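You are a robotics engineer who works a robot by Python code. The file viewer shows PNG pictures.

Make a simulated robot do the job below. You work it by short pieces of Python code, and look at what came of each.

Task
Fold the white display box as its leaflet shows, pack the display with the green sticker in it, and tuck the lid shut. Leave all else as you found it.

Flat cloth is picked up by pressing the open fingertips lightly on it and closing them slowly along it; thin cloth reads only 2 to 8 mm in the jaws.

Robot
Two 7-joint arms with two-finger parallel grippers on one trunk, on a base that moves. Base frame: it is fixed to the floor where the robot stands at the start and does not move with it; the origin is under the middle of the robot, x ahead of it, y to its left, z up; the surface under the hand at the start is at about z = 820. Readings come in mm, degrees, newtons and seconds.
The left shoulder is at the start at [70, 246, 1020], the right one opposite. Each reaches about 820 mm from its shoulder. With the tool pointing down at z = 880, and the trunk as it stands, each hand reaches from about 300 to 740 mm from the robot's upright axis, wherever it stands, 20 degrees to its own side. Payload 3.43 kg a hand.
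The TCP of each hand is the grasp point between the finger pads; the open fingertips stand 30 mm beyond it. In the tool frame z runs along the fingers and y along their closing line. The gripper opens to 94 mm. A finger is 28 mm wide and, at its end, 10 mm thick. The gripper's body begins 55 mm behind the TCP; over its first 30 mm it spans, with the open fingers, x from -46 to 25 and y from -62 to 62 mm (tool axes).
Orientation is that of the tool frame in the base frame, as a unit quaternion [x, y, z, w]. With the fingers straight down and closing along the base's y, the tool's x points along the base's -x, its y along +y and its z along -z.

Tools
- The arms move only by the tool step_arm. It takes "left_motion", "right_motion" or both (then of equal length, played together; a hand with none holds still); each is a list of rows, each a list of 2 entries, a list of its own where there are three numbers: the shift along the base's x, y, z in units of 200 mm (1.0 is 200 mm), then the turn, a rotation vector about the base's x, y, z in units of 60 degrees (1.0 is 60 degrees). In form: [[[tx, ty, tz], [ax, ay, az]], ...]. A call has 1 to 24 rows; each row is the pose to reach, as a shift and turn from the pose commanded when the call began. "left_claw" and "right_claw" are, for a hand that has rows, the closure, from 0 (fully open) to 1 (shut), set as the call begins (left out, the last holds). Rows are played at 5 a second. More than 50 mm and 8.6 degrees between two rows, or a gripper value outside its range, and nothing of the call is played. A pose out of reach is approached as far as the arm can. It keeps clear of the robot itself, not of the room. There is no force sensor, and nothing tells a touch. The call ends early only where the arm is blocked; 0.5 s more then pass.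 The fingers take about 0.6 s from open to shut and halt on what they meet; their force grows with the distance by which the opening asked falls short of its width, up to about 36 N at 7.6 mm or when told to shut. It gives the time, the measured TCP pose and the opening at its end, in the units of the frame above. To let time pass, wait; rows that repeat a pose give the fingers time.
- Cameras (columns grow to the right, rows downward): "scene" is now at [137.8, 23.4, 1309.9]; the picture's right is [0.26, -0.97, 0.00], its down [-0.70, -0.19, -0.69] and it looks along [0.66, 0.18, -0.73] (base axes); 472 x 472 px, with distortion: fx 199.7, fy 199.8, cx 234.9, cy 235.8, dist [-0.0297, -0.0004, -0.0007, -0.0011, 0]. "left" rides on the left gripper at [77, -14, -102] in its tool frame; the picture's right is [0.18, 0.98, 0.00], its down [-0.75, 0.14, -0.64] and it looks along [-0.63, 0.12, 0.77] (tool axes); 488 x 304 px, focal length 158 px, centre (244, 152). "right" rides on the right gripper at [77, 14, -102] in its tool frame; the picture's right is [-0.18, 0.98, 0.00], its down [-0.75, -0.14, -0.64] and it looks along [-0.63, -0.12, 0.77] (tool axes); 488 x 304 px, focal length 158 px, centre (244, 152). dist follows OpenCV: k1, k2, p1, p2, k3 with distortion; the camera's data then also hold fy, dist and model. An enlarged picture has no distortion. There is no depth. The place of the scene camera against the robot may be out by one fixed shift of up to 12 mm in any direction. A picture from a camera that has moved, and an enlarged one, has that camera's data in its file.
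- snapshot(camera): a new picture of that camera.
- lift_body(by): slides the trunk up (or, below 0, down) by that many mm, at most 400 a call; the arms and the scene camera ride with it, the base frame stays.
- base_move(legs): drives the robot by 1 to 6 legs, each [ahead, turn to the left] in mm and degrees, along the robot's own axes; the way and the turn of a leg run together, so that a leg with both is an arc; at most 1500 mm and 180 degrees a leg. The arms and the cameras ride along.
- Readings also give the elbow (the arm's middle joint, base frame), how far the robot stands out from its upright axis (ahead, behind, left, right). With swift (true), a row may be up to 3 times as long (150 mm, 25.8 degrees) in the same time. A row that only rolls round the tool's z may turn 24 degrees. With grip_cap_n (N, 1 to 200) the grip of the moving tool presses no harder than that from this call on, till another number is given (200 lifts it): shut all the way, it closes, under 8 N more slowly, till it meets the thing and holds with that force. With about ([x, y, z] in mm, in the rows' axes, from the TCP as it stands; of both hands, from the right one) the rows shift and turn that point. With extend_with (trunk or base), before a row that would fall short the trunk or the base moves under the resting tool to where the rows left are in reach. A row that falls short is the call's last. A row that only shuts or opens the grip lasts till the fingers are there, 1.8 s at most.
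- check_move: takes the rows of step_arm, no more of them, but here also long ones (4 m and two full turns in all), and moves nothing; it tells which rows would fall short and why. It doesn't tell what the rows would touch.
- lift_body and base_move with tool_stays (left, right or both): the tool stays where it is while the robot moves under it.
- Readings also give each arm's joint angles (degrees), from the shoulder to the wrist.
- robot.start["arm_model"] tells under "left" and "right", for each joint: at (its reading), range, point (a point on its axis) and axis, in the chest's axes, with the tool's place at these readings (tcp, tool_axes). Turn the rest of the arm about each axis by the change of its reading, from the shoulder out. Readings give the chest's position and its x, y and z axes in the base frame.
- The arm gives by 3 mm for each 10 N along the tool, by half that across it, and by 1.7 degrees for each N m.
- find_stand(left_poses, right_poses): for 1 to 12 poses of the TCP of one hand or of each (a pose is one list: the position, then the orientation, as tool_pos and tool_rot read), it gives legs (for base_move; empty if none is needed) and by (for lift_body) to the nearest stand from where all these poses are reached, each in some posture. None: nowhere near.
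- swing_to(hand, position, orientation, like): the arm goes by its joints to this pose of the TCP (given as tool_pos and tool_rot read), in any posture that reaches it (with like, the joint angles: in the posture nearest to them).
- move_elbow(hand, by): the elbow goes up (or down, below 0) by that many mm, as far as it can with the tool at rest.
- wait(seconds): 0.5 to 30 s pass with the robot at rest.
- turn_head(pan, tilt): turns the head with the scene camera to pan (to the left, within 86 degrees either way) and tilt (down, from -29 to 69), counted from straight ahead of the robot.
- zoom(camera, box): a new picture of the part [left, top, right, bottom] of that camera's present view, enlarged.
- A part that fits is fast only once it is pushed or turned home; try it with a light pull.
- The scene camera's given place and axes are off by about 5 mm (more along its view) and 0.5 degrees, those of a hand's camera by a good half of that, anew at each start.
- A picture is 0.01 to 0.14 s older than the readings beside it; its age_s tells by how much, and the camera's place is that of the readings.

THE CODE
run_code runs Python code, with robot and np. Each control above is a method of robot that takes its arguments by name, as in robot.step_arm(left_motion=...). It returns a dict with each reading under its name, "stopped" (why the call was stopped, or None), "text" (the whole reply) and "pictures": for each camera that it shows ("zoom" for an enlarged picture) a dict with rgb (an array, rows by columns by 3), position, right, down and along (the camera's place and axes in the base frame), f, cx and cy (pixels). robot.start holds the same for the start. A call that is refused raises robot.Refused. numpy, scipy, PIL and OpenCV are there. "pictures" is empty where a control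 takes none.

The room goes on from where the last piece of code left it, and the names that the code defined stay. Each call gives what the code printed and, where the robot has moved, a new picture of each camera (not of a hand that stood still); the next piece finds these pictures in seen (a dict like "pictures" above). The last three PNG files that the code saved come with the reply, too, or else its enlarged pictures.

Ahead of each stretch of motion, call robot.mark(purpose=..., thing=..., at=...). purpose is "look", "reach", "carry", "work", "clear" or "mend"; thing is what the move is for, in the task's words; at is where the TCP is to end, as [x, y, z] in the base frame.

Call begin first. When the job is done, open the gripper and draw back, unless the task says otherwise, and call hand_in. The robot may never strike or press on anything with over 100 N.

Request:
begin()

```text
The code runs in /workdir/runs/start0.
time_s: 0.0
left_tool_pos: [437.7, 390.5, 1032.0]
left_tool_rot: [0.0, 1.0, 0.0, -0.001]
left_gripper_width: 94.2
left_joint angles: [169.6, -4.0, -26.6, 101.1, 33.2, -84.9, -3.8]
left_elbow: [147.1, 236.7, 1300.6]
right_tool_pos: [488.5, -15.4, 960.2]
right_tool_rot: [0.001, 1.0, 0.0, 0.001]
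right_gripper_width: 94.2
right_joint angles: [127.4, 14.9, 65.3, 86.7, 97.6, 97.1, -148.7]
right_elbow: [305.1, -294.1, 1184.4]
trunk travel left (down, up): [-600.0, 240.0]
robot x, y, heading: [1.2, 0.5, 0.1]
stands out: [546.0, 272.0, 453.0, 368.0]
chest position: [-0.1, 0.9, 1019.9]
chest axes: [[1.0, 0.0, -0.0001], [0.0, 1.0, -0.0001], [0.0001, 0.0001, 1.0]]
head pan, tilt: [14.9, 46.7]
at 0 s; pictures: scene, right, left
```

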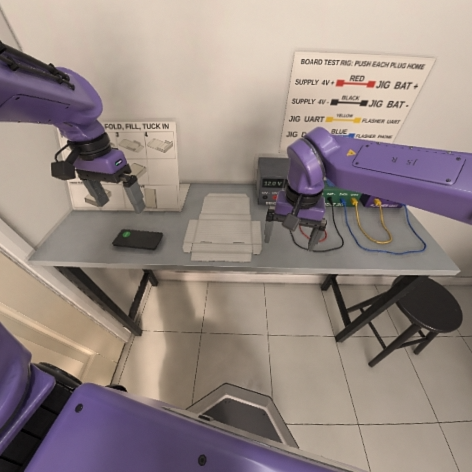

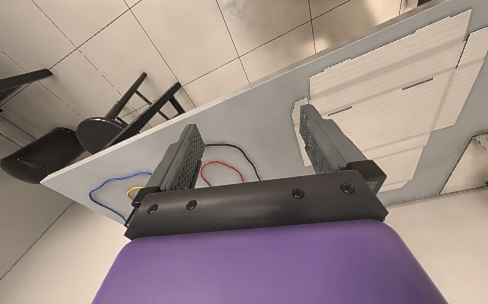

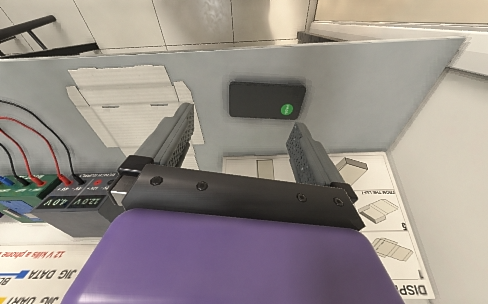

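```python
print(robot.start.keys())
print(robot.start['arm_model'])
for k,v in robot.start['pictures'].items():
    print(k,{a:b for a,b in v.items() if a!='rgb'})
from PIL import Image
def sv(r,name,key='zoom'):
    p=r['pictures'][key]; Image.fromarray(p['rgb']).save(name); return p
z1=sv(robot.zoom(camera='scene',box=[60,110,190,240]),'a.png')
z2=sv(robot.zoom(camera='scene',box=[170,175,280,285]),'b.png')
z3=sv(robot.zoom(camera='left',box=[215,140,440,304]),'c.png')
print(z1['rgb'].shape)
```

```text
dict_keys(['stopped', 'text', 'time_s', 'left_tool_pos', 'left_tool_rot', 'left_gripper_width', 'left_joint angles', 'left_elbow', 'right_tool_pos', 'right_tool_rot', 'right_gripper_width', 'right_joint angles', 'right_elbow', 'trunk travel left (down, up)', 'robot x, y, heading', 'stands out', 'chest position', 'chest axes', 'head pan, tilt', 'pictures', 'arm_model'])
{'left': {'at': [169.6, -3.99, -26.56, 101.08, 33.17, -84.86, -3.84], 'range': [[-66.0, 170.0], [-23.0, 147.0], [-147.0, 147.0], [2.0, 144.0], [-164.0, 164.0], [-164.0, 164.0], [-172.0, 172.0]], 'point': [[69.9, 177.0, 0.1], [69.9, 246.2, 0.1], [85.5, 240.2, 85.3], [148.2, 239.3, 280.3], [247.8, 288.1, 274.2], [437.6, 390.7, 202.1], [437.6, 390.7, 147.1]], 'axis': [[0.0, -1.0, -0.0001], [-0.9836, 0.0, 0.1804], [-0.1799, 0.0696, -0.9812], [-0.4285, 0.8923, 0.1419], [-0.8343, -0.4511, 0.317], [0.0576, -0.8641, 0.5001], [-0.0004, -0.0002, 1.0]], 'slides': [False, False, False, False, False, False, False], 'tcp': [437.6, 390.7, 12.1], 'tool_axes': [[-1.0, 0.0001, -0.0004], [0.0001, 1.0, 0.0002], [0.0004, 0.0002, -1.0]]}, 'right': {'at': [127.39, 14.86, 65.26, 86.67, 97.6, 97.11, -148.71], 'range': [[-66.0, 170.0], [-23.0, 147.0], [-147.0, 147.0], [2.0, 144.0], [-164.0, 164.0], [-164.0, 164.0], [-172.0, 172.0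]], 'point': [[69.9, -177.2, 0.1], [69.9, -246.4, 0.1], [136.6, -268.6, 51.0], [305.2, -294.6, 164.4], [378.9, -211.5, 165.3], [488.7, -15.6, 129.7], [488.8, -15.5, 74.7]], 'axis': [[0.0, -1.0, -0.0001], [0.6073, 0.0001, -0.7944], [0.7679, -0.2565, 0.587], [-0.4663, 0.4044, 0.7868], [0.483, 0.8615, -0.1565], [-0.4479, 0.7408, -0.5006], [0.0014, 0.0002, -1.0]], 'slides': [False, False, False, False, False, False, False], 'tcp': [489.0, -15.5, -60.3], 'tool_axes': [[-1.0, 0.0015, -0.0014], [0.0015, 1.0, 0.0002], [0.0014, 0.0002, -1.0]]}}
scene {'position': array([ 137.8,   23.4, 1309.9]), 'right': array([ 0.2573, -0.9663,  0.    ]), 'down': array([-0.7028, -0.1872, -0.6863]), 'along': array([ 0.6632,  0.1766, -0.7273]), 'f': 199.7, 'cx': 234.9, 'cy': 235.8, 'fy': 199.8, 'dist': array([-0.0297, -0.0004, -0.0007, -0.0011,  0.    ]), 'model': 'radial', 'age_s': 0.042}
right {'position': array([ 411.4,   -2.7, 1061.5]), 'right': array([0.186 , 0.9825, 0.0015]), 'down': array([ 0.7518, -0.1433,  0.6436]), 'along': array([ 0.6326, -0.1186, -0.7653]), 'f': 157.9, 'cx': 244.0, 'cy': 152.0, 'age_s': 0.042}
left {'position': array([ 361.8,  375.5, 1133.2]), 'right': array([-0.1844,  0.9828,  0.0011]), 'down': array([0.7535, 0.1406, 0.6423]), 'along': array([ 0.6311,  0.1192, -0.7665]), 'f': 157.9, 'cx': 244.0, 'cy': 152.0, 'age_s': 0.034}
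(472, 472, 3)
at 0 s; pictures: a.png, b.png, c.png
```

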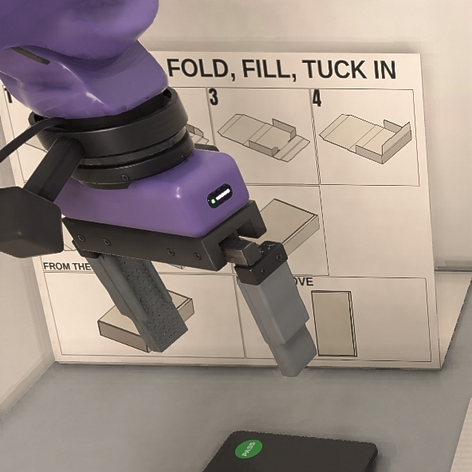

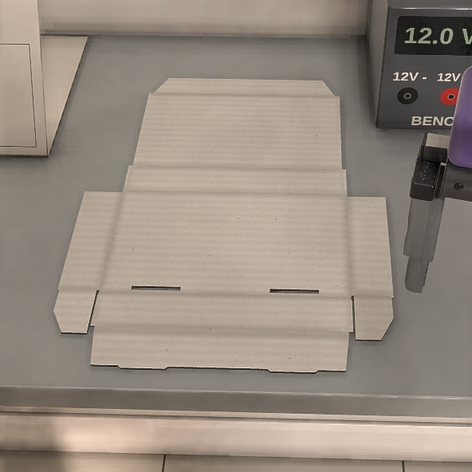

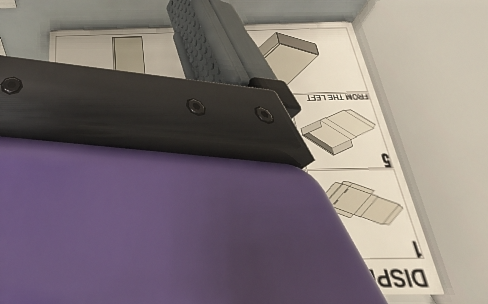

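```python
z=sv(robot.zoom(camera='scene',box=[112,130,182,165]),'a.png')
z=sv(robot.zoom(camera='left',box=[350,200,430,300]),'b.png')
z=sv(robot.zoom(camera='left',box=[55,50,215,180]),'c.png')
print({a:b for a,b in z.items() if a!='rgb'},z['rgb'].shape)
```

```text
{'position': array([ 361.8,  375.5, 1133.2]), 'right': array([-0.1844,  0.9828,  0.0011]), 'down': array([0.7535, 0.1406, 0.6423]), 'along': array([ 0.6311,  0.1192, -0.7665]), 'f': 369.2, 'cx': 498.9, 'cy': 238.5, 'age_s': 0.034} (304, 488, 3)
at 0 s; pictures: a.png, b.png, c.png
```

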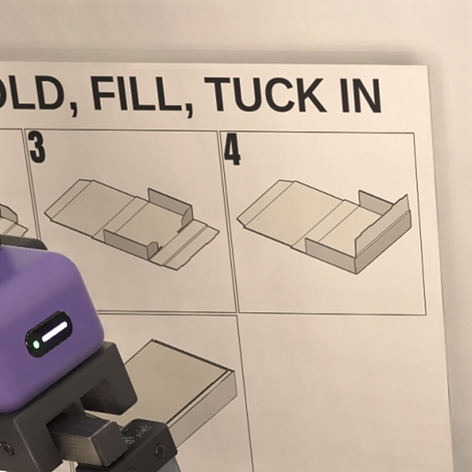

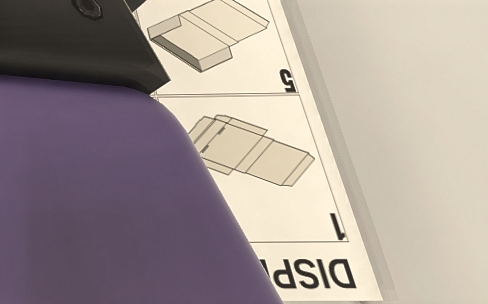

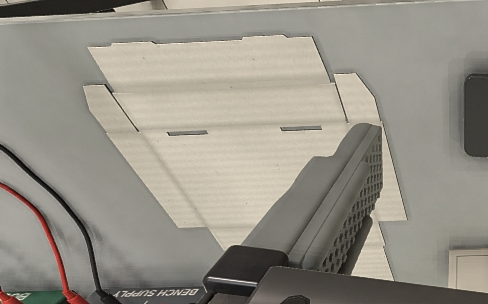

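```python
import cv2
def ray(p,u,v):
    if 'dist' in p and p['dist'] is not None and np.any(p['dist']):
        K=np.array([[p['f'],0,p['cx']],[0,p.get('fy',p['f']),p['cy']],[0,0,1]])
        x,y=cv2.undistortPoints(np.array([[[u,v]]],float),K,np.array(p['dist']))[0,0]
    else:
        x=(u-p['cx'])/p['f']; y=(v-p['cy'])/p.get('fy',p['f'])
    d=np.array(p['along'])+x*np.array(p['right'])+y*np.array(p['down'])
    return np.array(p['position']),d/np.linalg.norm(d)
def onz(p,u,v,z):
    o,d=ray(p,u,v); return o+d*(z-o[2])/d[2]
def proj(p,P):
    P=np.atleast_2d(np.array(P,float))-p['position']
    c=np.stack([P@p['right'],P@p['down'],P@p['along']],1)
    x=c[:,0]/c[:,2]; y=c[:,1]/c[:,2]
    if 'dist' in p and np.any(p['dist']):
        k1,k2,p1,p2,k3=p['dist']; r2=x*x+y*y; s=1+k1*r2+k2*r2**2+k3*r2**3
        x,y=x*s+2*p1*x*y+p2*(r2+2*x*x), y*s+p1*(r2+2*y*y)+2*p2*x*y
    return np.stack([p['f']*x+p['cx'],p.get('fy',p['f'])*y+p['cy']],1)
def tri(*obs):
    A=np.zeros((3,3));b=np.zeros(3);R=[]
    for p,u,v in obs:
        o,d=ray(p,u,v);M=np.eye(3)-np.outer(d,d);A+=M;b+=M@o;R.append((o,M))
    X=np.linalg.solve(A,b); return X,[round(float(np.linalg.norm(M@(X-o))),1) for o,M in R]
def ortho(p,z,x0,x1,y0,y1,s=3):
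    # image: up = +x, left = +y
    xs=x1-np.arange(int((x1-x0)*s))/s; ys=y1-np.arange(int((y1-y0)*s))/s
    X,Y=np.meshgrid(xs,ys,indexing='ij')
    uv=proj(p,np.stack([X.ravel(),Y.ravel(),np.full(X.size,z)],1)).astype(np.float32).reshape(X.shape+(2,))
    return cv2.remap(p['rgb'],uv[...,0],uv[...,1],cv2.INTER_CUBIC)
S0=robot.zoom(camera='scene',box=[180,186,268,274])['pictures']['zoom']
L0=robot.zoom(camera='left',box=[58,56,213,176])['pictures']['zoom']
R0=robot.zoom(camera='right',box=[285,0,488,200])['pictures']['zoom']
for n,p in (('a',S0),('b',L0),('c',R0)):
    Image.fromarray(p['rgb']).resize((p['rgb'].shape[1]*2,p['rgb'].shape[0]*2),Image.BICUBIC).save(n+'.png')
```

```text
at 0 s; pictures: a.png, b.png, c.png
```

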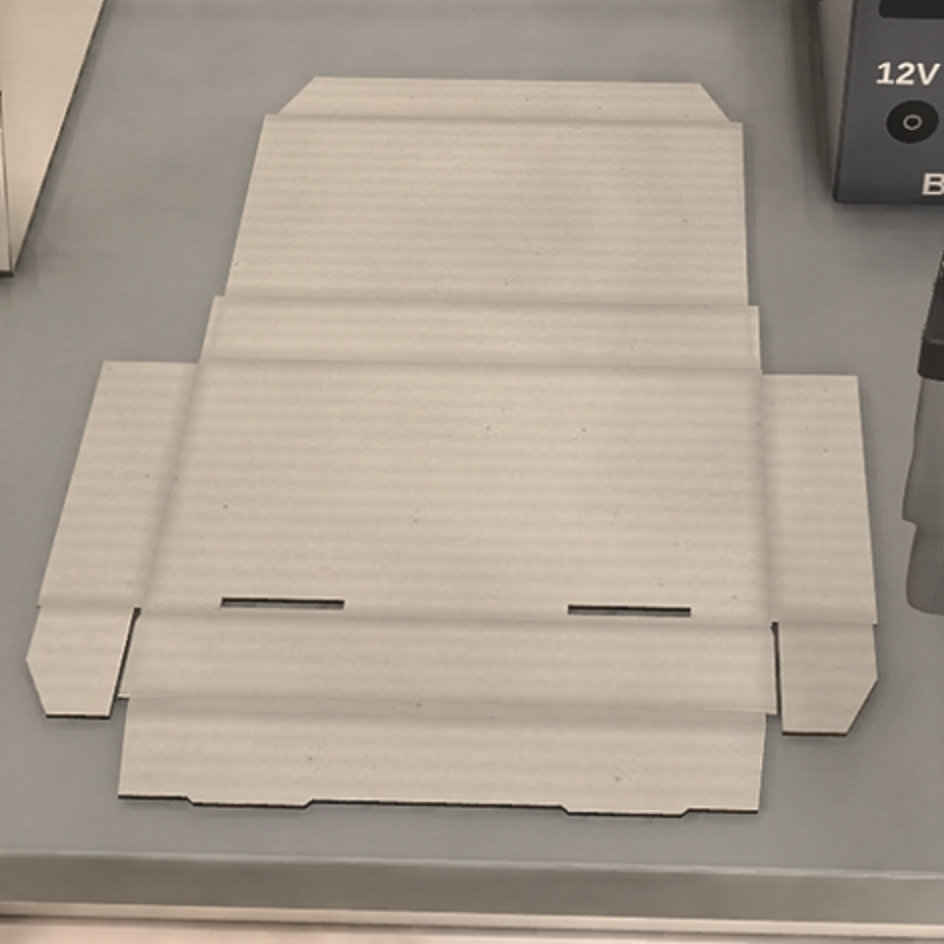

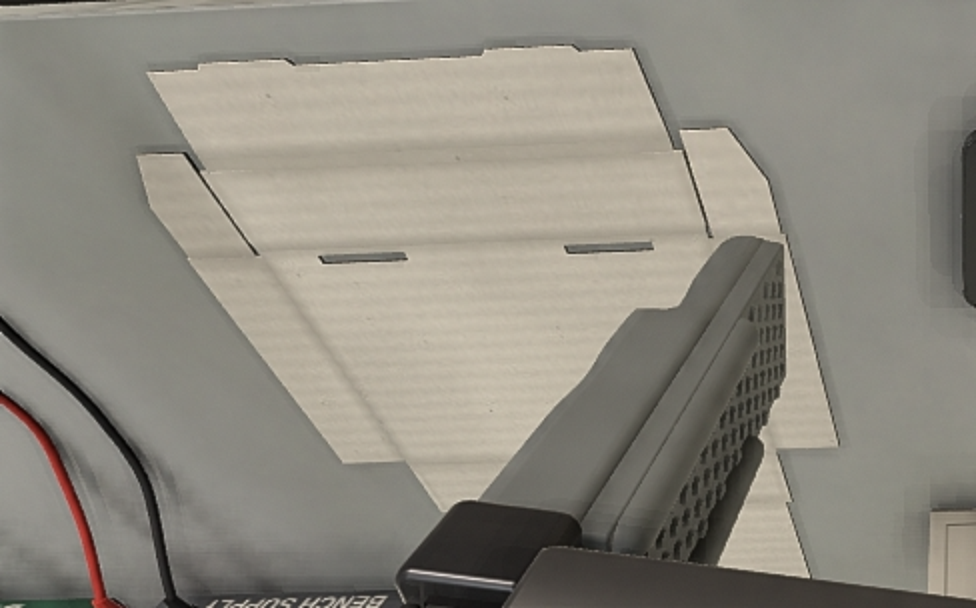

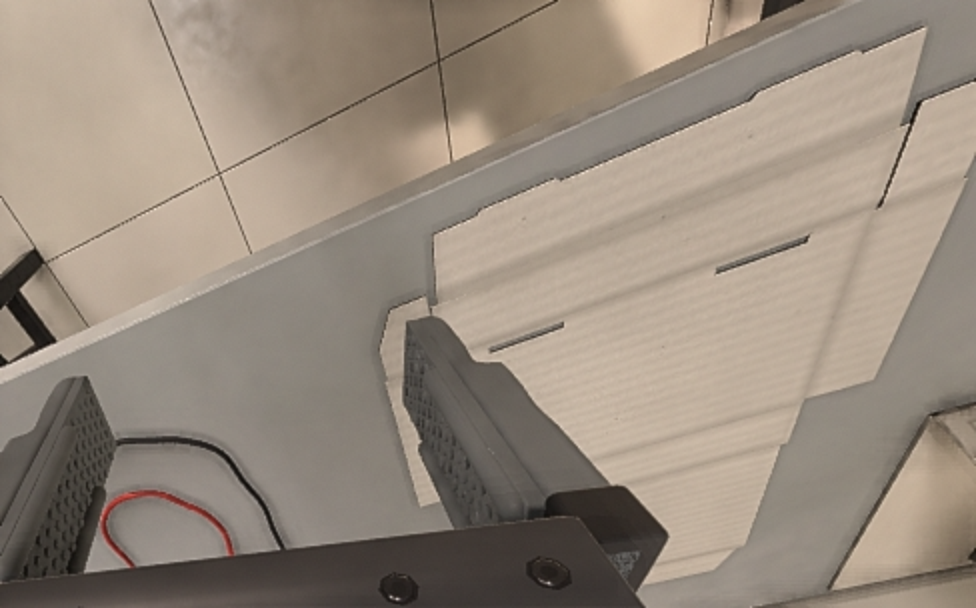

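```python
def h(u,v): return ((u+.5)/2-.5,(v+.5)/2-.5)
pts={ # scene, left, right
'innerL':((119,795),(633,48),(926,27)),
'innerR':((758,809),(147,72),(433,234)),
'slotL_l':((222,602),(652,245),(808,239)),
'slotL_r':((343,604),(566,249),(717,271)),
'slotR_l':((569,609),(406,256),(563,326)),
'slotR_r':((690,611),(321,260),(490,349)),
'sideL_back':((104,361),(838,445),(873,380)),
'sideR_back':((858,376),(343,463),(421,506)),
'earLgap':((137,608),(711,237),(880,207)),
}
for k,(s,l,r) in pts.items():
    X,e=tri((S0,*h(*s)),(L0,*h(*l)),(R0,*h(*r)))
    X2,e2=tri((L0,*h(*l)),(R0,*h(*r)))
    print(k,X.round(1),e,X2.round(1),e2, [onz(p,*h(*q),821.5)[:2].round(1) for p,q in ((S0,s),(L0,l),(R0,r))])
a=ortho(S0,821.5,380,780,-20,320,2);b=ortho(L0,821.5,380,780,-20,320,2);c=ortho(R0,821.5,380,780,-20,320,2)
Image.fromarray(np.hstack([a,b,c])).save('a.png')
```

```text
innerL [449.8 247.  822.7] [3.4, 2.4, 2.2] [449.  249.3 823.2] [1.0, 1.0] [array([451.5, 244.1]), array([448.4, 248.6]), array([450.3, 251.4])]
innerR [491.   73.8 820.1] [5.4, 3.0, 3.5] [489.5  77.2 820.3] [1.0, 1.0] [array([493.1,  69. ]), array([488. ,  78.6]), array([490.2,  77. ])]
slotL_l [523.3 245.1 823.7] [3.6, 3.2, 2.2] [522.3 247.2 823.8] [1.8, 1.8] [array([527., 243.]), array([521.4, 246.5]), array([525.3, 250.5])]
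slotL_r [531.9 210.  823.2] [4.3, 3.4, 2.6] [530.6 212.5 823.4] [1.8, 1.8] [array([535.7, 207.1]), array([529.6, 211.9]), array([533.6, 215. ])]
slotR_l [548.4 143.9 821.9] [4.8, 3.8, 3.2] [546.9 146.8 822.1] [2.1, 2.1] [array([551.5, 139.9]), array([544.8, 147.1]), array([549.7, 147.8])]
slotR_r [556.5 108.5 821.3] [5.5, 3.5, 3.3] [554.8 111.6 821.4] [1.4, 1.4] [array([560.2, 104.1]), array([553.1, 112.3]), array([556.4, 111.9])]
sideL_back [612.3 322.  825.2] [3.4, 4.2, 2.0] [611.1 323.4 824.8] [2.8, 2.8] [array([619.2, 322.6]), array([610.2, 323.2]), array([617.6, 330.3])]
sideR_back [672.6  77.9 821.5] [6.1, 4.7, 4.0] [669.3  81.4 822.3] [2.6, 2.6] [array([677.9,  73.1]), array([666.5,  82.6]), array([674. ,  82.2])]
earLgap [514.6 269.  823.9] [3.4, 2.6, 2.0] [513.6 271.  824.2] [1.2, 1.2] [array([518.1, 267.2]), array([513.6, 270.2]), array([516.1, 274.8])]
at 0 s; pictures: none, as the robot has not moved
```

View /workdir/runs/start0/a.png

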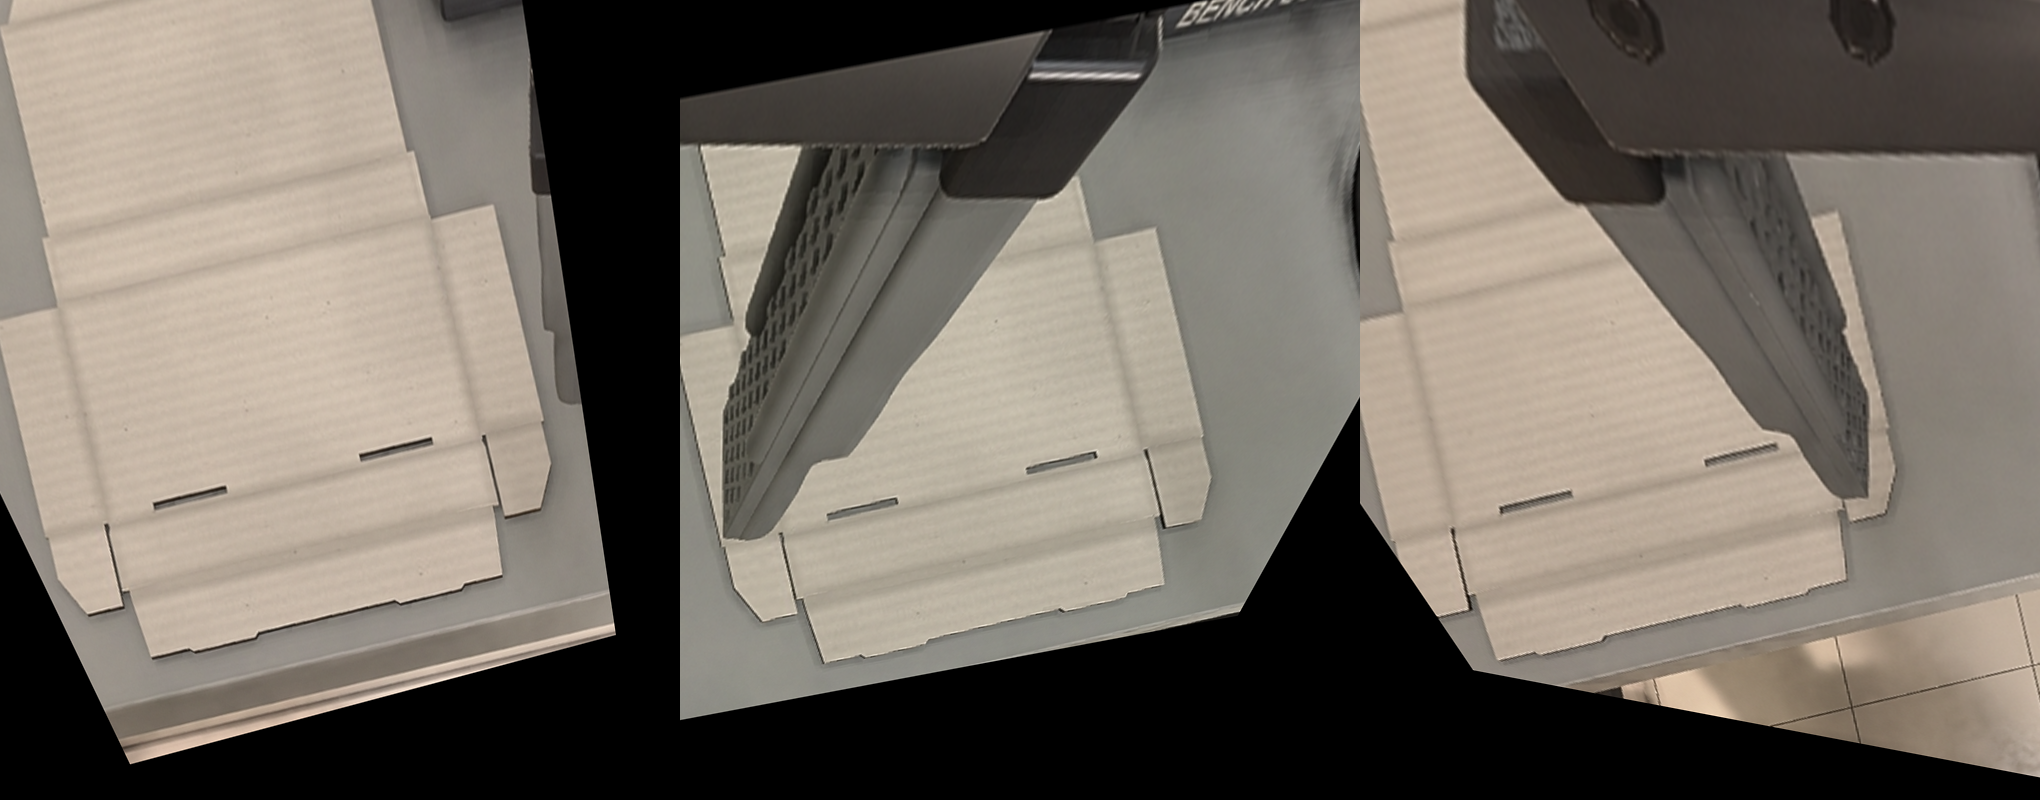

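```python
from PIL import ImageDraw
class Fr:
    def __init__(s,o,th): s.o=np.array(o,float); s.th=th; c,n=np.cos(np.radians(th)),np.sin(np.radians(th)); s.R=np.array([[c,-n,0],[n,c,0],[0,0,1]])
    def w(s,p): return s.o+np.array(p,float)@s.R.T
    def l(s,P): return (np.array(P,float)-s.o)@s.R
def orthoF(p,F,w,u0,u1,v0,v1,s=3,grid=20):
    us=u1-np.arange(int((u1-u0)*s))/s; vs=v1-np.arange(int((v1-v0)*s))/s
    U,V=np.meshgrid(us,vs,indexing='ij')
    uv=proj(p,F.w(np.stack([U.ravel(),V.ravel(),np.full(U.size,w)],1))).astype(np.float32).reshape(U.shape+(2,))
    im=Image.fromarray(cv2.remap(p['rgb'],uv[...,0],uv[...,1],cv2.INTER_CUBIC))
    d=ImageDraw.Draw(im)
    if grid:
        for u in range(int(np.ceil(u0/grid))*grid,int(u1)+1,grid):
            d.text((2,(u1-u)*s-5),str(u),fill=(255,0,0))
            for v in range(int(np.ceil(v0/grid))*grid,int(v1)+1,grid):
                x,y=(v1-v)*s,(u1-u)*s; d.line([x-2,y,x+2,y],fill=(255,0,0)); d.line([x,y-2,x,y+2],fill=(255,0,0))
        for v in range(int(np.ceil(v0/grid))*grid,int(v1)+1,grid): d.text(((v1-v)*s-8,2),str(v),fill=(255,0,0))
    return im
B=Fr([535,178.3,821],13.3)
orthoF(S0,B,1.5,-100,300,-150,150,2.5).save('a.png')
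orthoF(L0,B,1.5,-100,160,-150,150,3).save('b.png')
orthoF(R0,B,1.5,-100,300,-150,150,2.5).save('c.png')
```

```text
at 0 s; pictures: a.png, b.png, c.png
```

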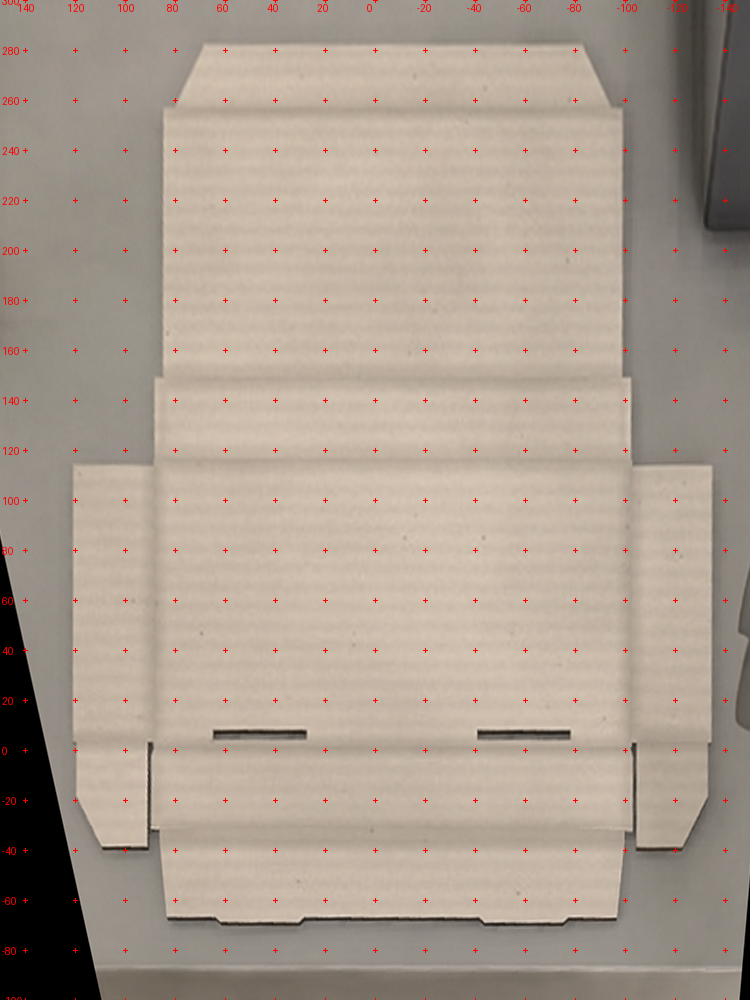

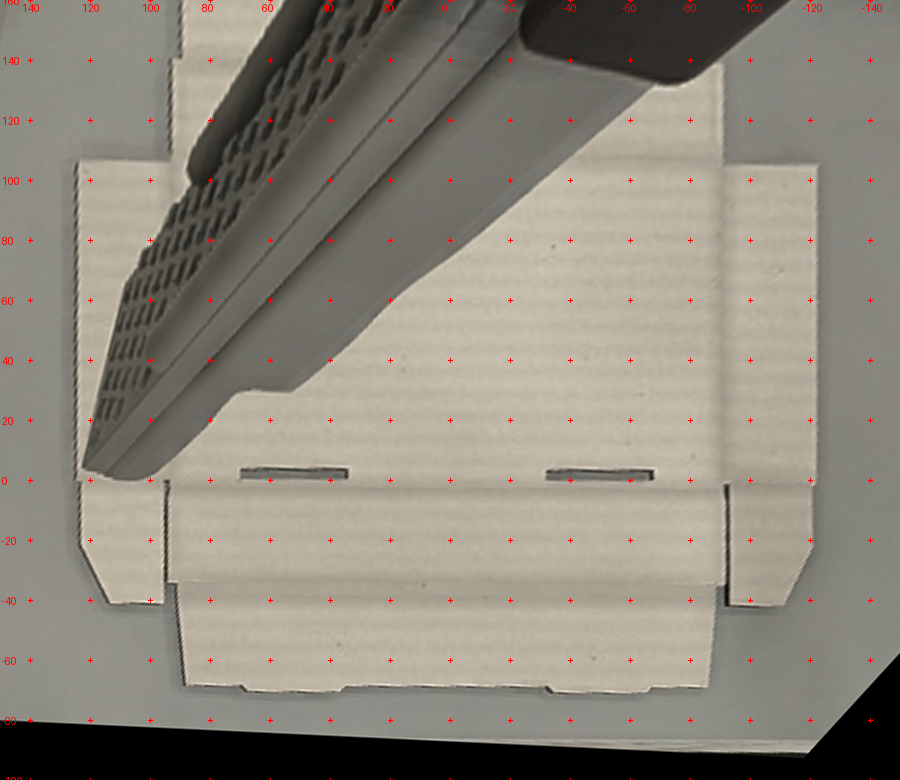

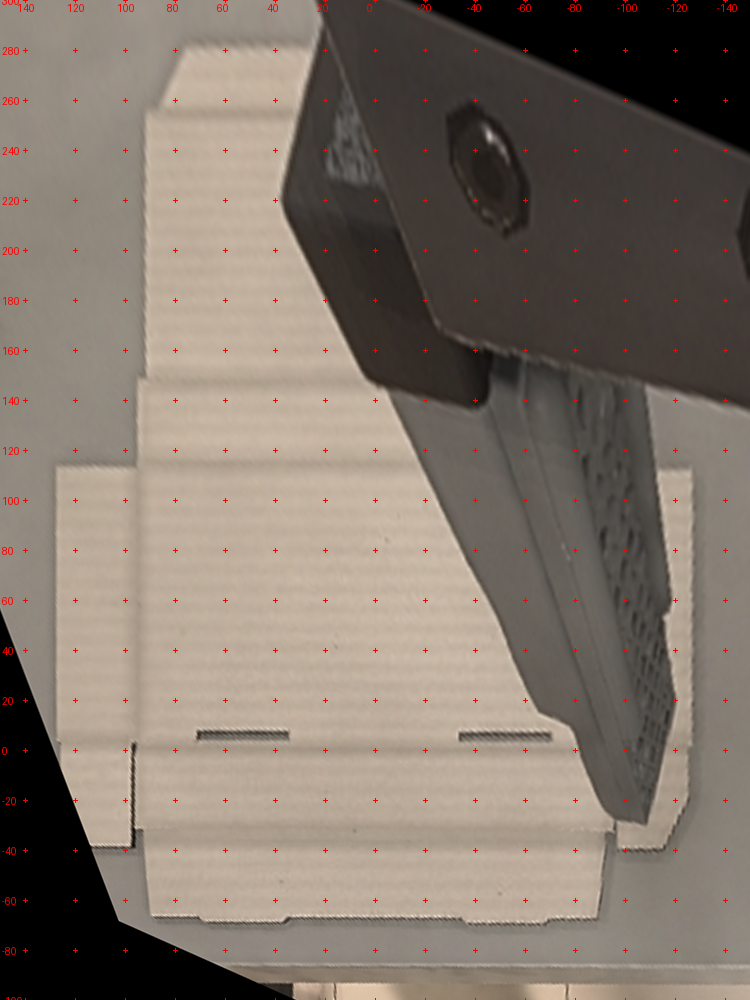

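```python
def Z(cam,box,name=None,k=2):
    p=robot.zoom(camera=cam,box=[int(b) for b in box])['pictures']['zoom']
    if name: Image.fromarray(p['rgb']).resize((int(p['rgb'].shape[1]*k),int(p['rgb'].shape[0]*k)),Image.BICUBIC).save(name+'.png')
    return p
Fs=Z('scene',[255,180,335,260],'a')
Fl=Z('scene',[72,150,152,230],'b')
D0=Z('left',[215,65,325,133],'c')
```

```text
at 0 s; pictures: a.png, b.png, c.png
```

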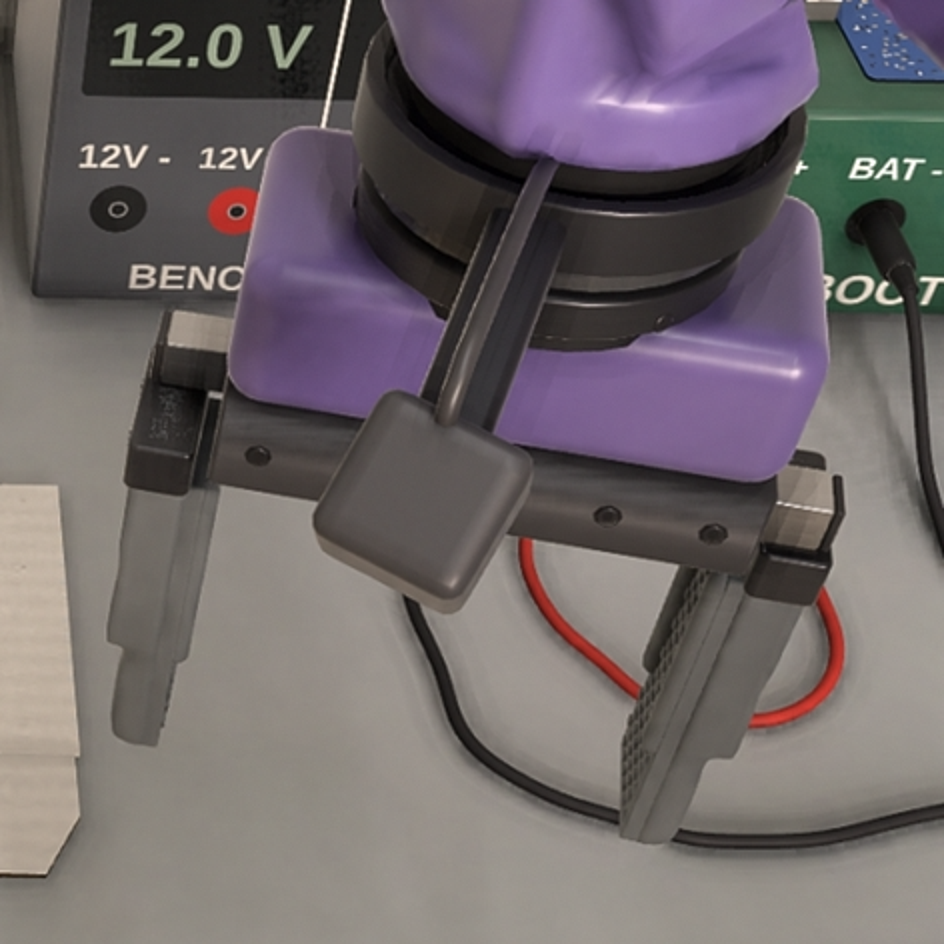

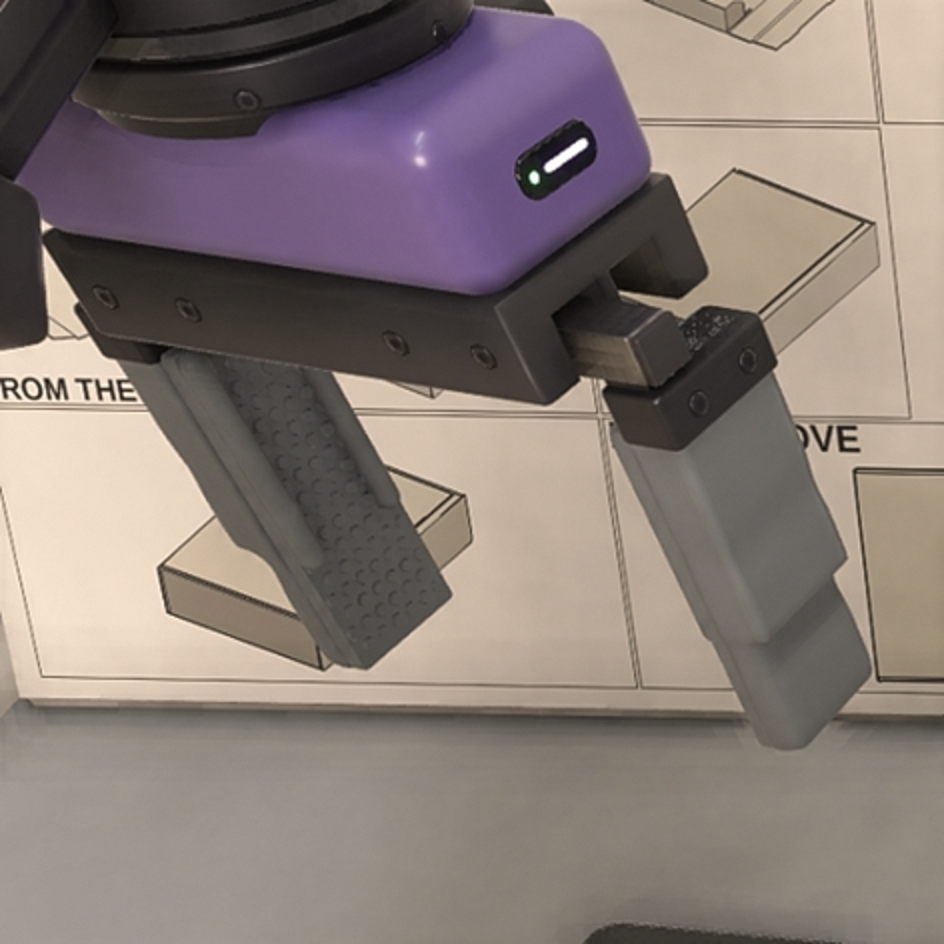

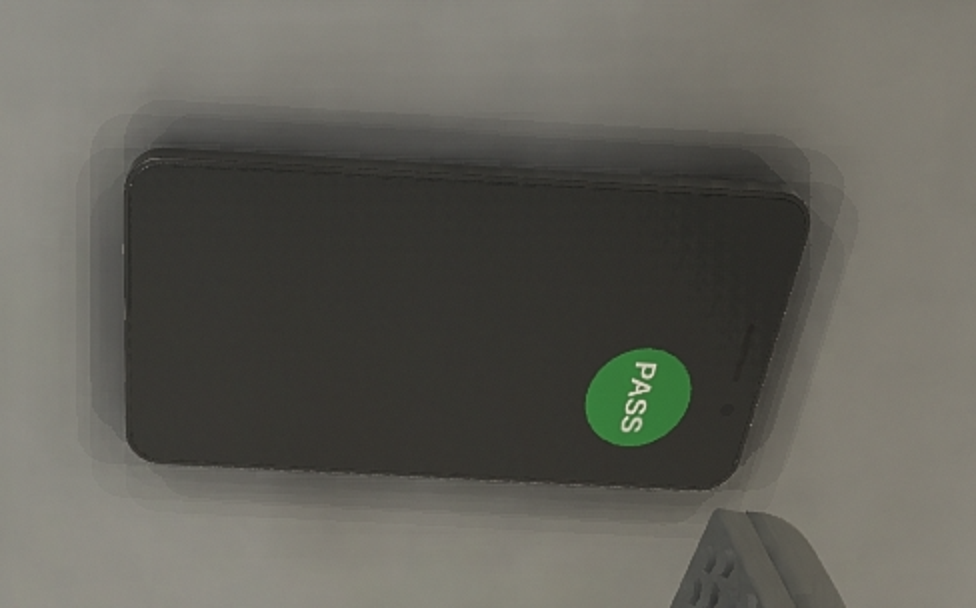

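```python
orthoF(robot.start['pictures']['scene'],B,0,-150,400,-450,550,1.0,grid=50).save('a.png')
orthoF(D0,B,8,-50,110,140,360,4,grid=10).save('b.png')
Ds=Z('scene',[105,215,170,265])
orthoF(Ds,B,8,-50,110,140,360,4,grid=10).save('c.png')
```

```text
at 0 s; pictures: a.png, b.png, c.png
```

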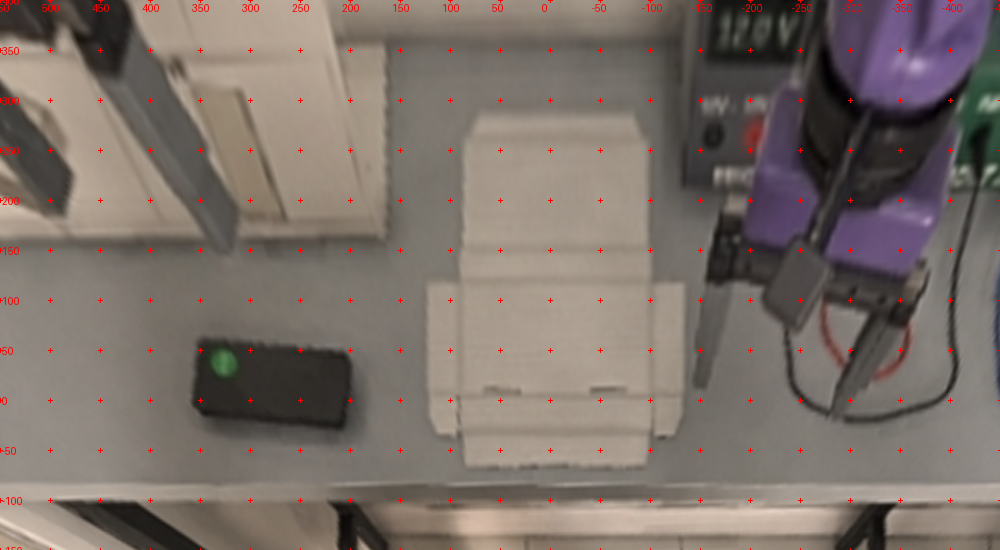

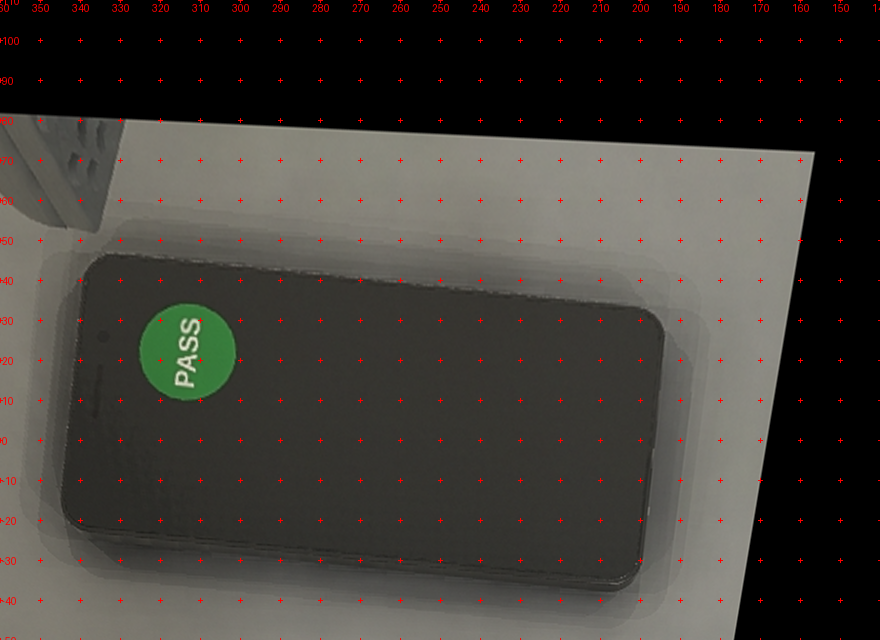

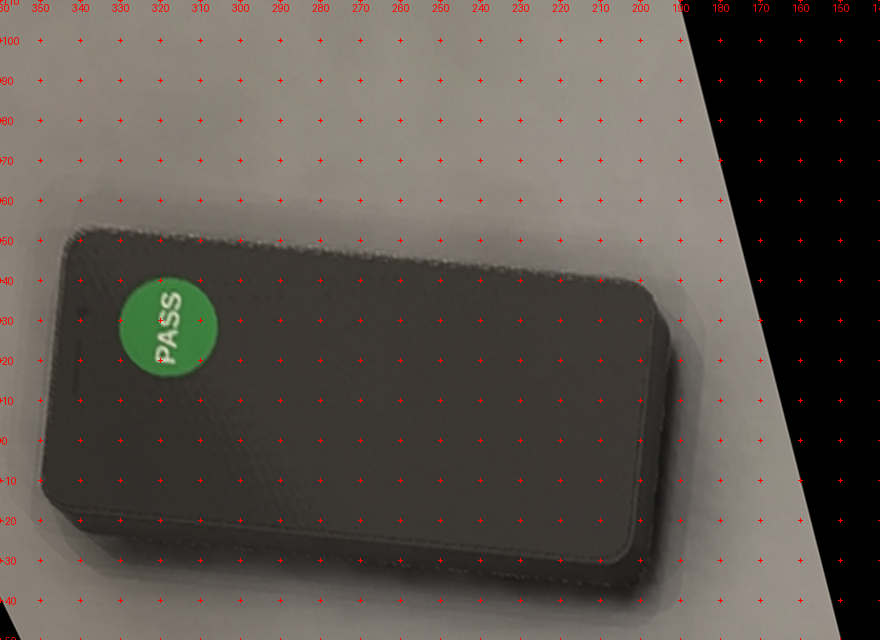

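```python
from scipy.spatial.transform import Rotation as Rot, Slerp
R_DOWN=np.array([[-1.,0,0],[0,1,0],[0,0,-1]])
def ori(roll=0,pitch=0,yaw=0):
    # yaw about the tool's own upright first, then pitch (tip towards +u), then roll (tip towards +v)
    return (Rot.from_euler('x',roll,degrees=True)*Rot.from_euler('y',-pitch,degrees=True)*Rot.from_euler('z',yaw,degrees=True)).as_matrix()@R_DOWN
def TP(F,tip,roll=0,pitch=0,yaw=0,R=None):
    Rm=F.R@(ori(roll,pitch,yaw) if R is None else R)
    return (F.w(tip)-30*Rm[:,2],Rot.from_matrix(Rm))
last=robot.start
cmd={h_:(np.array(last[h_+'_tool_pos'],float),Rot.from_quat(last[h_+'_tool_rot'])) for h_ in('left','right')}
def dense(p0,wps,step=40,ang=7.5):
    out=[];a=p0
    for wp in wps:
        b=wp[:2]; st=wp[2] if len(wp)>2 else step
        n=max(1,int(np.ceil(max(np.linalg.norm(b[0]-a[0])/st,np.degrees((b[1]*a[1].inv()).magnitude())/ang)-1e-6)))
        sl=Slerp([0,1],Rot.concatenate([a[1],b[1]]))
        out+=[(a[0]+(b[0]-a[0])*i/n,sl(i/n)) for i in range(1,n+1)]
        a=b
    return out
def rows(p0,ps): return [[((p-p0[0])/200).tolist(),(np.degrees((r*p0[1].inv()).as_rotvec())/60).tolist()] for p,r in ps]
def tipof(h_,F,r=None):
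    r=r or last; Rm=Rot.from_quat(r[h_+'_tool_rot']).as_matrix()
    return F.l(np.array(r[h_+'_tool_pos'])+30*Rm[:,2])
def status(F):
    for h_ in('left','right'):
        e=F.R.T@(np.array(last[h_+'_tool_pos'])-cmd[h_][0]); ea=np.degrees((Rot.from_quat(last[h_+'_tool_rot'])*cmd[h_][1].inv()).as_rotvec())@F.R
        print(h_,'tip',tipof(h_,F).round(1),'err',e.round(1),ea.round(1),'w',last[h_+'_gripper_width'],'q',last[h_+'_joint angles'])
    print('t',last['time_s'],'chest',last['chest position'],'stopped',last['stopped'])
def plan(L,Rr,step,ang):
    ps={}
    if L: ps['left']=dense(cmd['left'],L,step,ang)
    if Rr: ps['right']=dense(cmd['right'],Rr,step,ang)
    n=max(len(v) for v in ps.values())
    for k in ps: ps[k]+=[ps[k][-1]]*(n-len(ps[k]))
    return ps,n
def go(L=None,R=None,lc=None,rc=None,step=40,ang=7.5,**kw):
    global last
    ps,n=plan(L,R,step,ang)
    k=int(np.ceil(n/24)); m=int(np.ceil(n/k))
    for i in range(0,n,m):
        a={h_+'_motion':rows(cmd[h_],v[i:i+m]) for h_,v in ps.items()}
        if lc is not None and L: a['left_claw']=lc
        if rc is not None and R: a['right_claw']=rc
        last=robot.step_arm(**a,**kw)
        for h_,v in ps.items(): cmd[h_]=v[i:i+m][-1]
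        if last['stopped']:
            print('STOPPED',last['text']); return False
    return True
def chk(L=None,R=None):
    a={}
    n=max(len(L or []),len(R or []))
    for h_,w in(('left',L),('right',R)):
        if w: a[h_+'_motion']=rows(cmd[h_],[x[:2] for x in w]+[w[-1][:2]]*(n-len(w)))
    print(robot.check_move(**a)['text'])
B2=Fr(B.w([-122,0,0]),13.3)
chk(L=[TP(B,[66,5,40]),TP(B,[66,5,0]),TP(B2,[66,5,0]),TP(B2,[66,5,70]),TP(B2,[12,150,60],-45),TP(B2,[12,120,-25],-45),TP(B2,[12,85,15],-45)])
chk(R=[TP(B2,[12,-150,30],45),TP(B2,[12,-120,-25],45),TP(B2,[12,-85,15],45),TP(B2,[70,-60,60],25),TP(B2,[70,-40,0],25)])
robot.mark(purpose='reach',thing='white display box',at=TP(B,[66,5,30])[0].tolist())
go(L=[TP(B,[60,40,70]),TP(B,[66,5,30])])
status(B)
Z('scene',[62,112,190,222],'a')
```

```text
every row is in reach
every row is in reach
left tip [66.3  2.9 30.2] err [ 0.2 -1.9  0.2] [-0.3 -0.2 -0.3] w 94.2 q [135.9, -11.5, -5.5, 74.9, 34.0, -72.6, 30.7]
right tip [ -89.8 -177.8  109.3] err [0.  0.  0.1] [0. 0. 0.] w 94.2 q [127.5, 14.8, 65.3, 86.6, 97.6, 97.2, -148.8]
t 2.5 chest [0.9, -0.6, 1018.7] stopped None
at 2 s; pictures: scene, left, a.png
```

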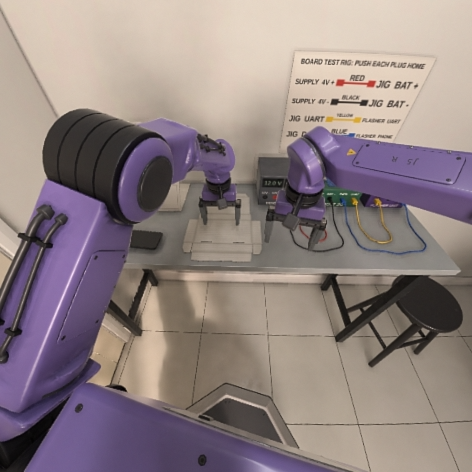

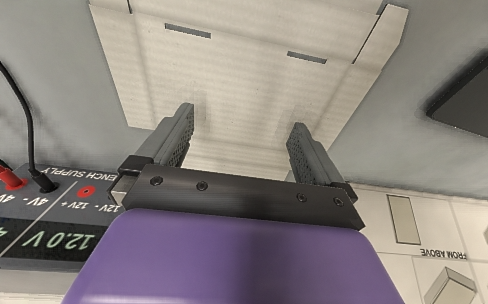

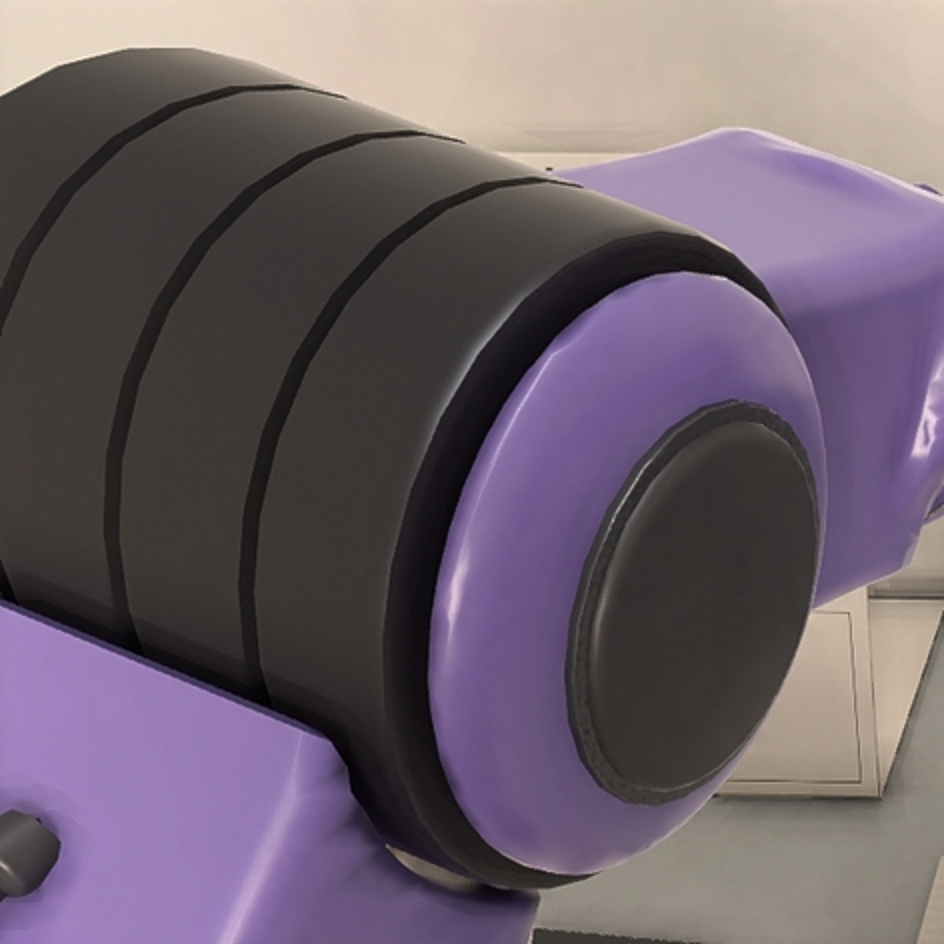

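```python
robot.mark(purpose='look',thing='leaflet',at=cmd['left'][0].tolist())
last=robot.move_elbow(hand='left',by=-130)
print(last['text'])
status(B)
Z('scene',[62,112,190,222],'a')
L1=robot.snapshot(camera='left')['pictures']['left']
L1z=Z('left',[70,0,420,218],'b')
orthoF(L1z,B,1.5,-30,160,-150,150,3).save('c.png')
```

```text
time_s: 4.7
left_tool_pos: [599.2, 196.5, 881.2]
left_tool_rot: [-0.116, 0.993, 0.0, -0.001]
left_gripper_width: 94.2
left_joint angles: [105.0, 33.9, 75.3, 74.5, -42.8, -105.9, 85.6]
left_elbow: [316.9, 385.4, 1076.1]
right_tool_pos: [488.7, -15.5, 960.0]
right_tool_rot: [0.001, 1.0, 0.0, 0.001]
right_gripper_width: 94.2
right_joint angles: [127.4, 14.8, 65.3, 86.6, 97.6, 97.2, -148.8]
right_elbow: [305.1, -294.1, 1184.4]
trunk travel left (down, up): [-600.0, 240.0]
robot x, y, heading: [1.2, 0.5, 0.1]
stands out: [654.0, 272.0, 459.0, 368.0]
chest position: [1.1, -0.7, 1018.9]
chest axes: [[1.0, 0.0001, -0.0002], [-0.0001, 1.0, 0.0], [0.0002, 0.0, 1.0]]
head pan, tilt: [14.9, 46.7]
left tip [66.6  2.9 30.2] err [ 0.7 -2.1  0.2] [0.  0.1 0. ] w 94.2 q [105.0, 33.9, 75.3, 74.5, -42.8, -105.9, 85.6]
right tip [ -89.6 -178.   109. ] err [ 0.2 -0.1 -0.2] [0. 0. 0.] w 94.2 q [127.4, 14.8, 65.3, 86.6, 97.6, 97.2, -148.8]
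t 4.7 chest [1.1, -0.7, 1018.9] stopped None
at 5 s; pictures: scene, a.png, b.png, c.png
```

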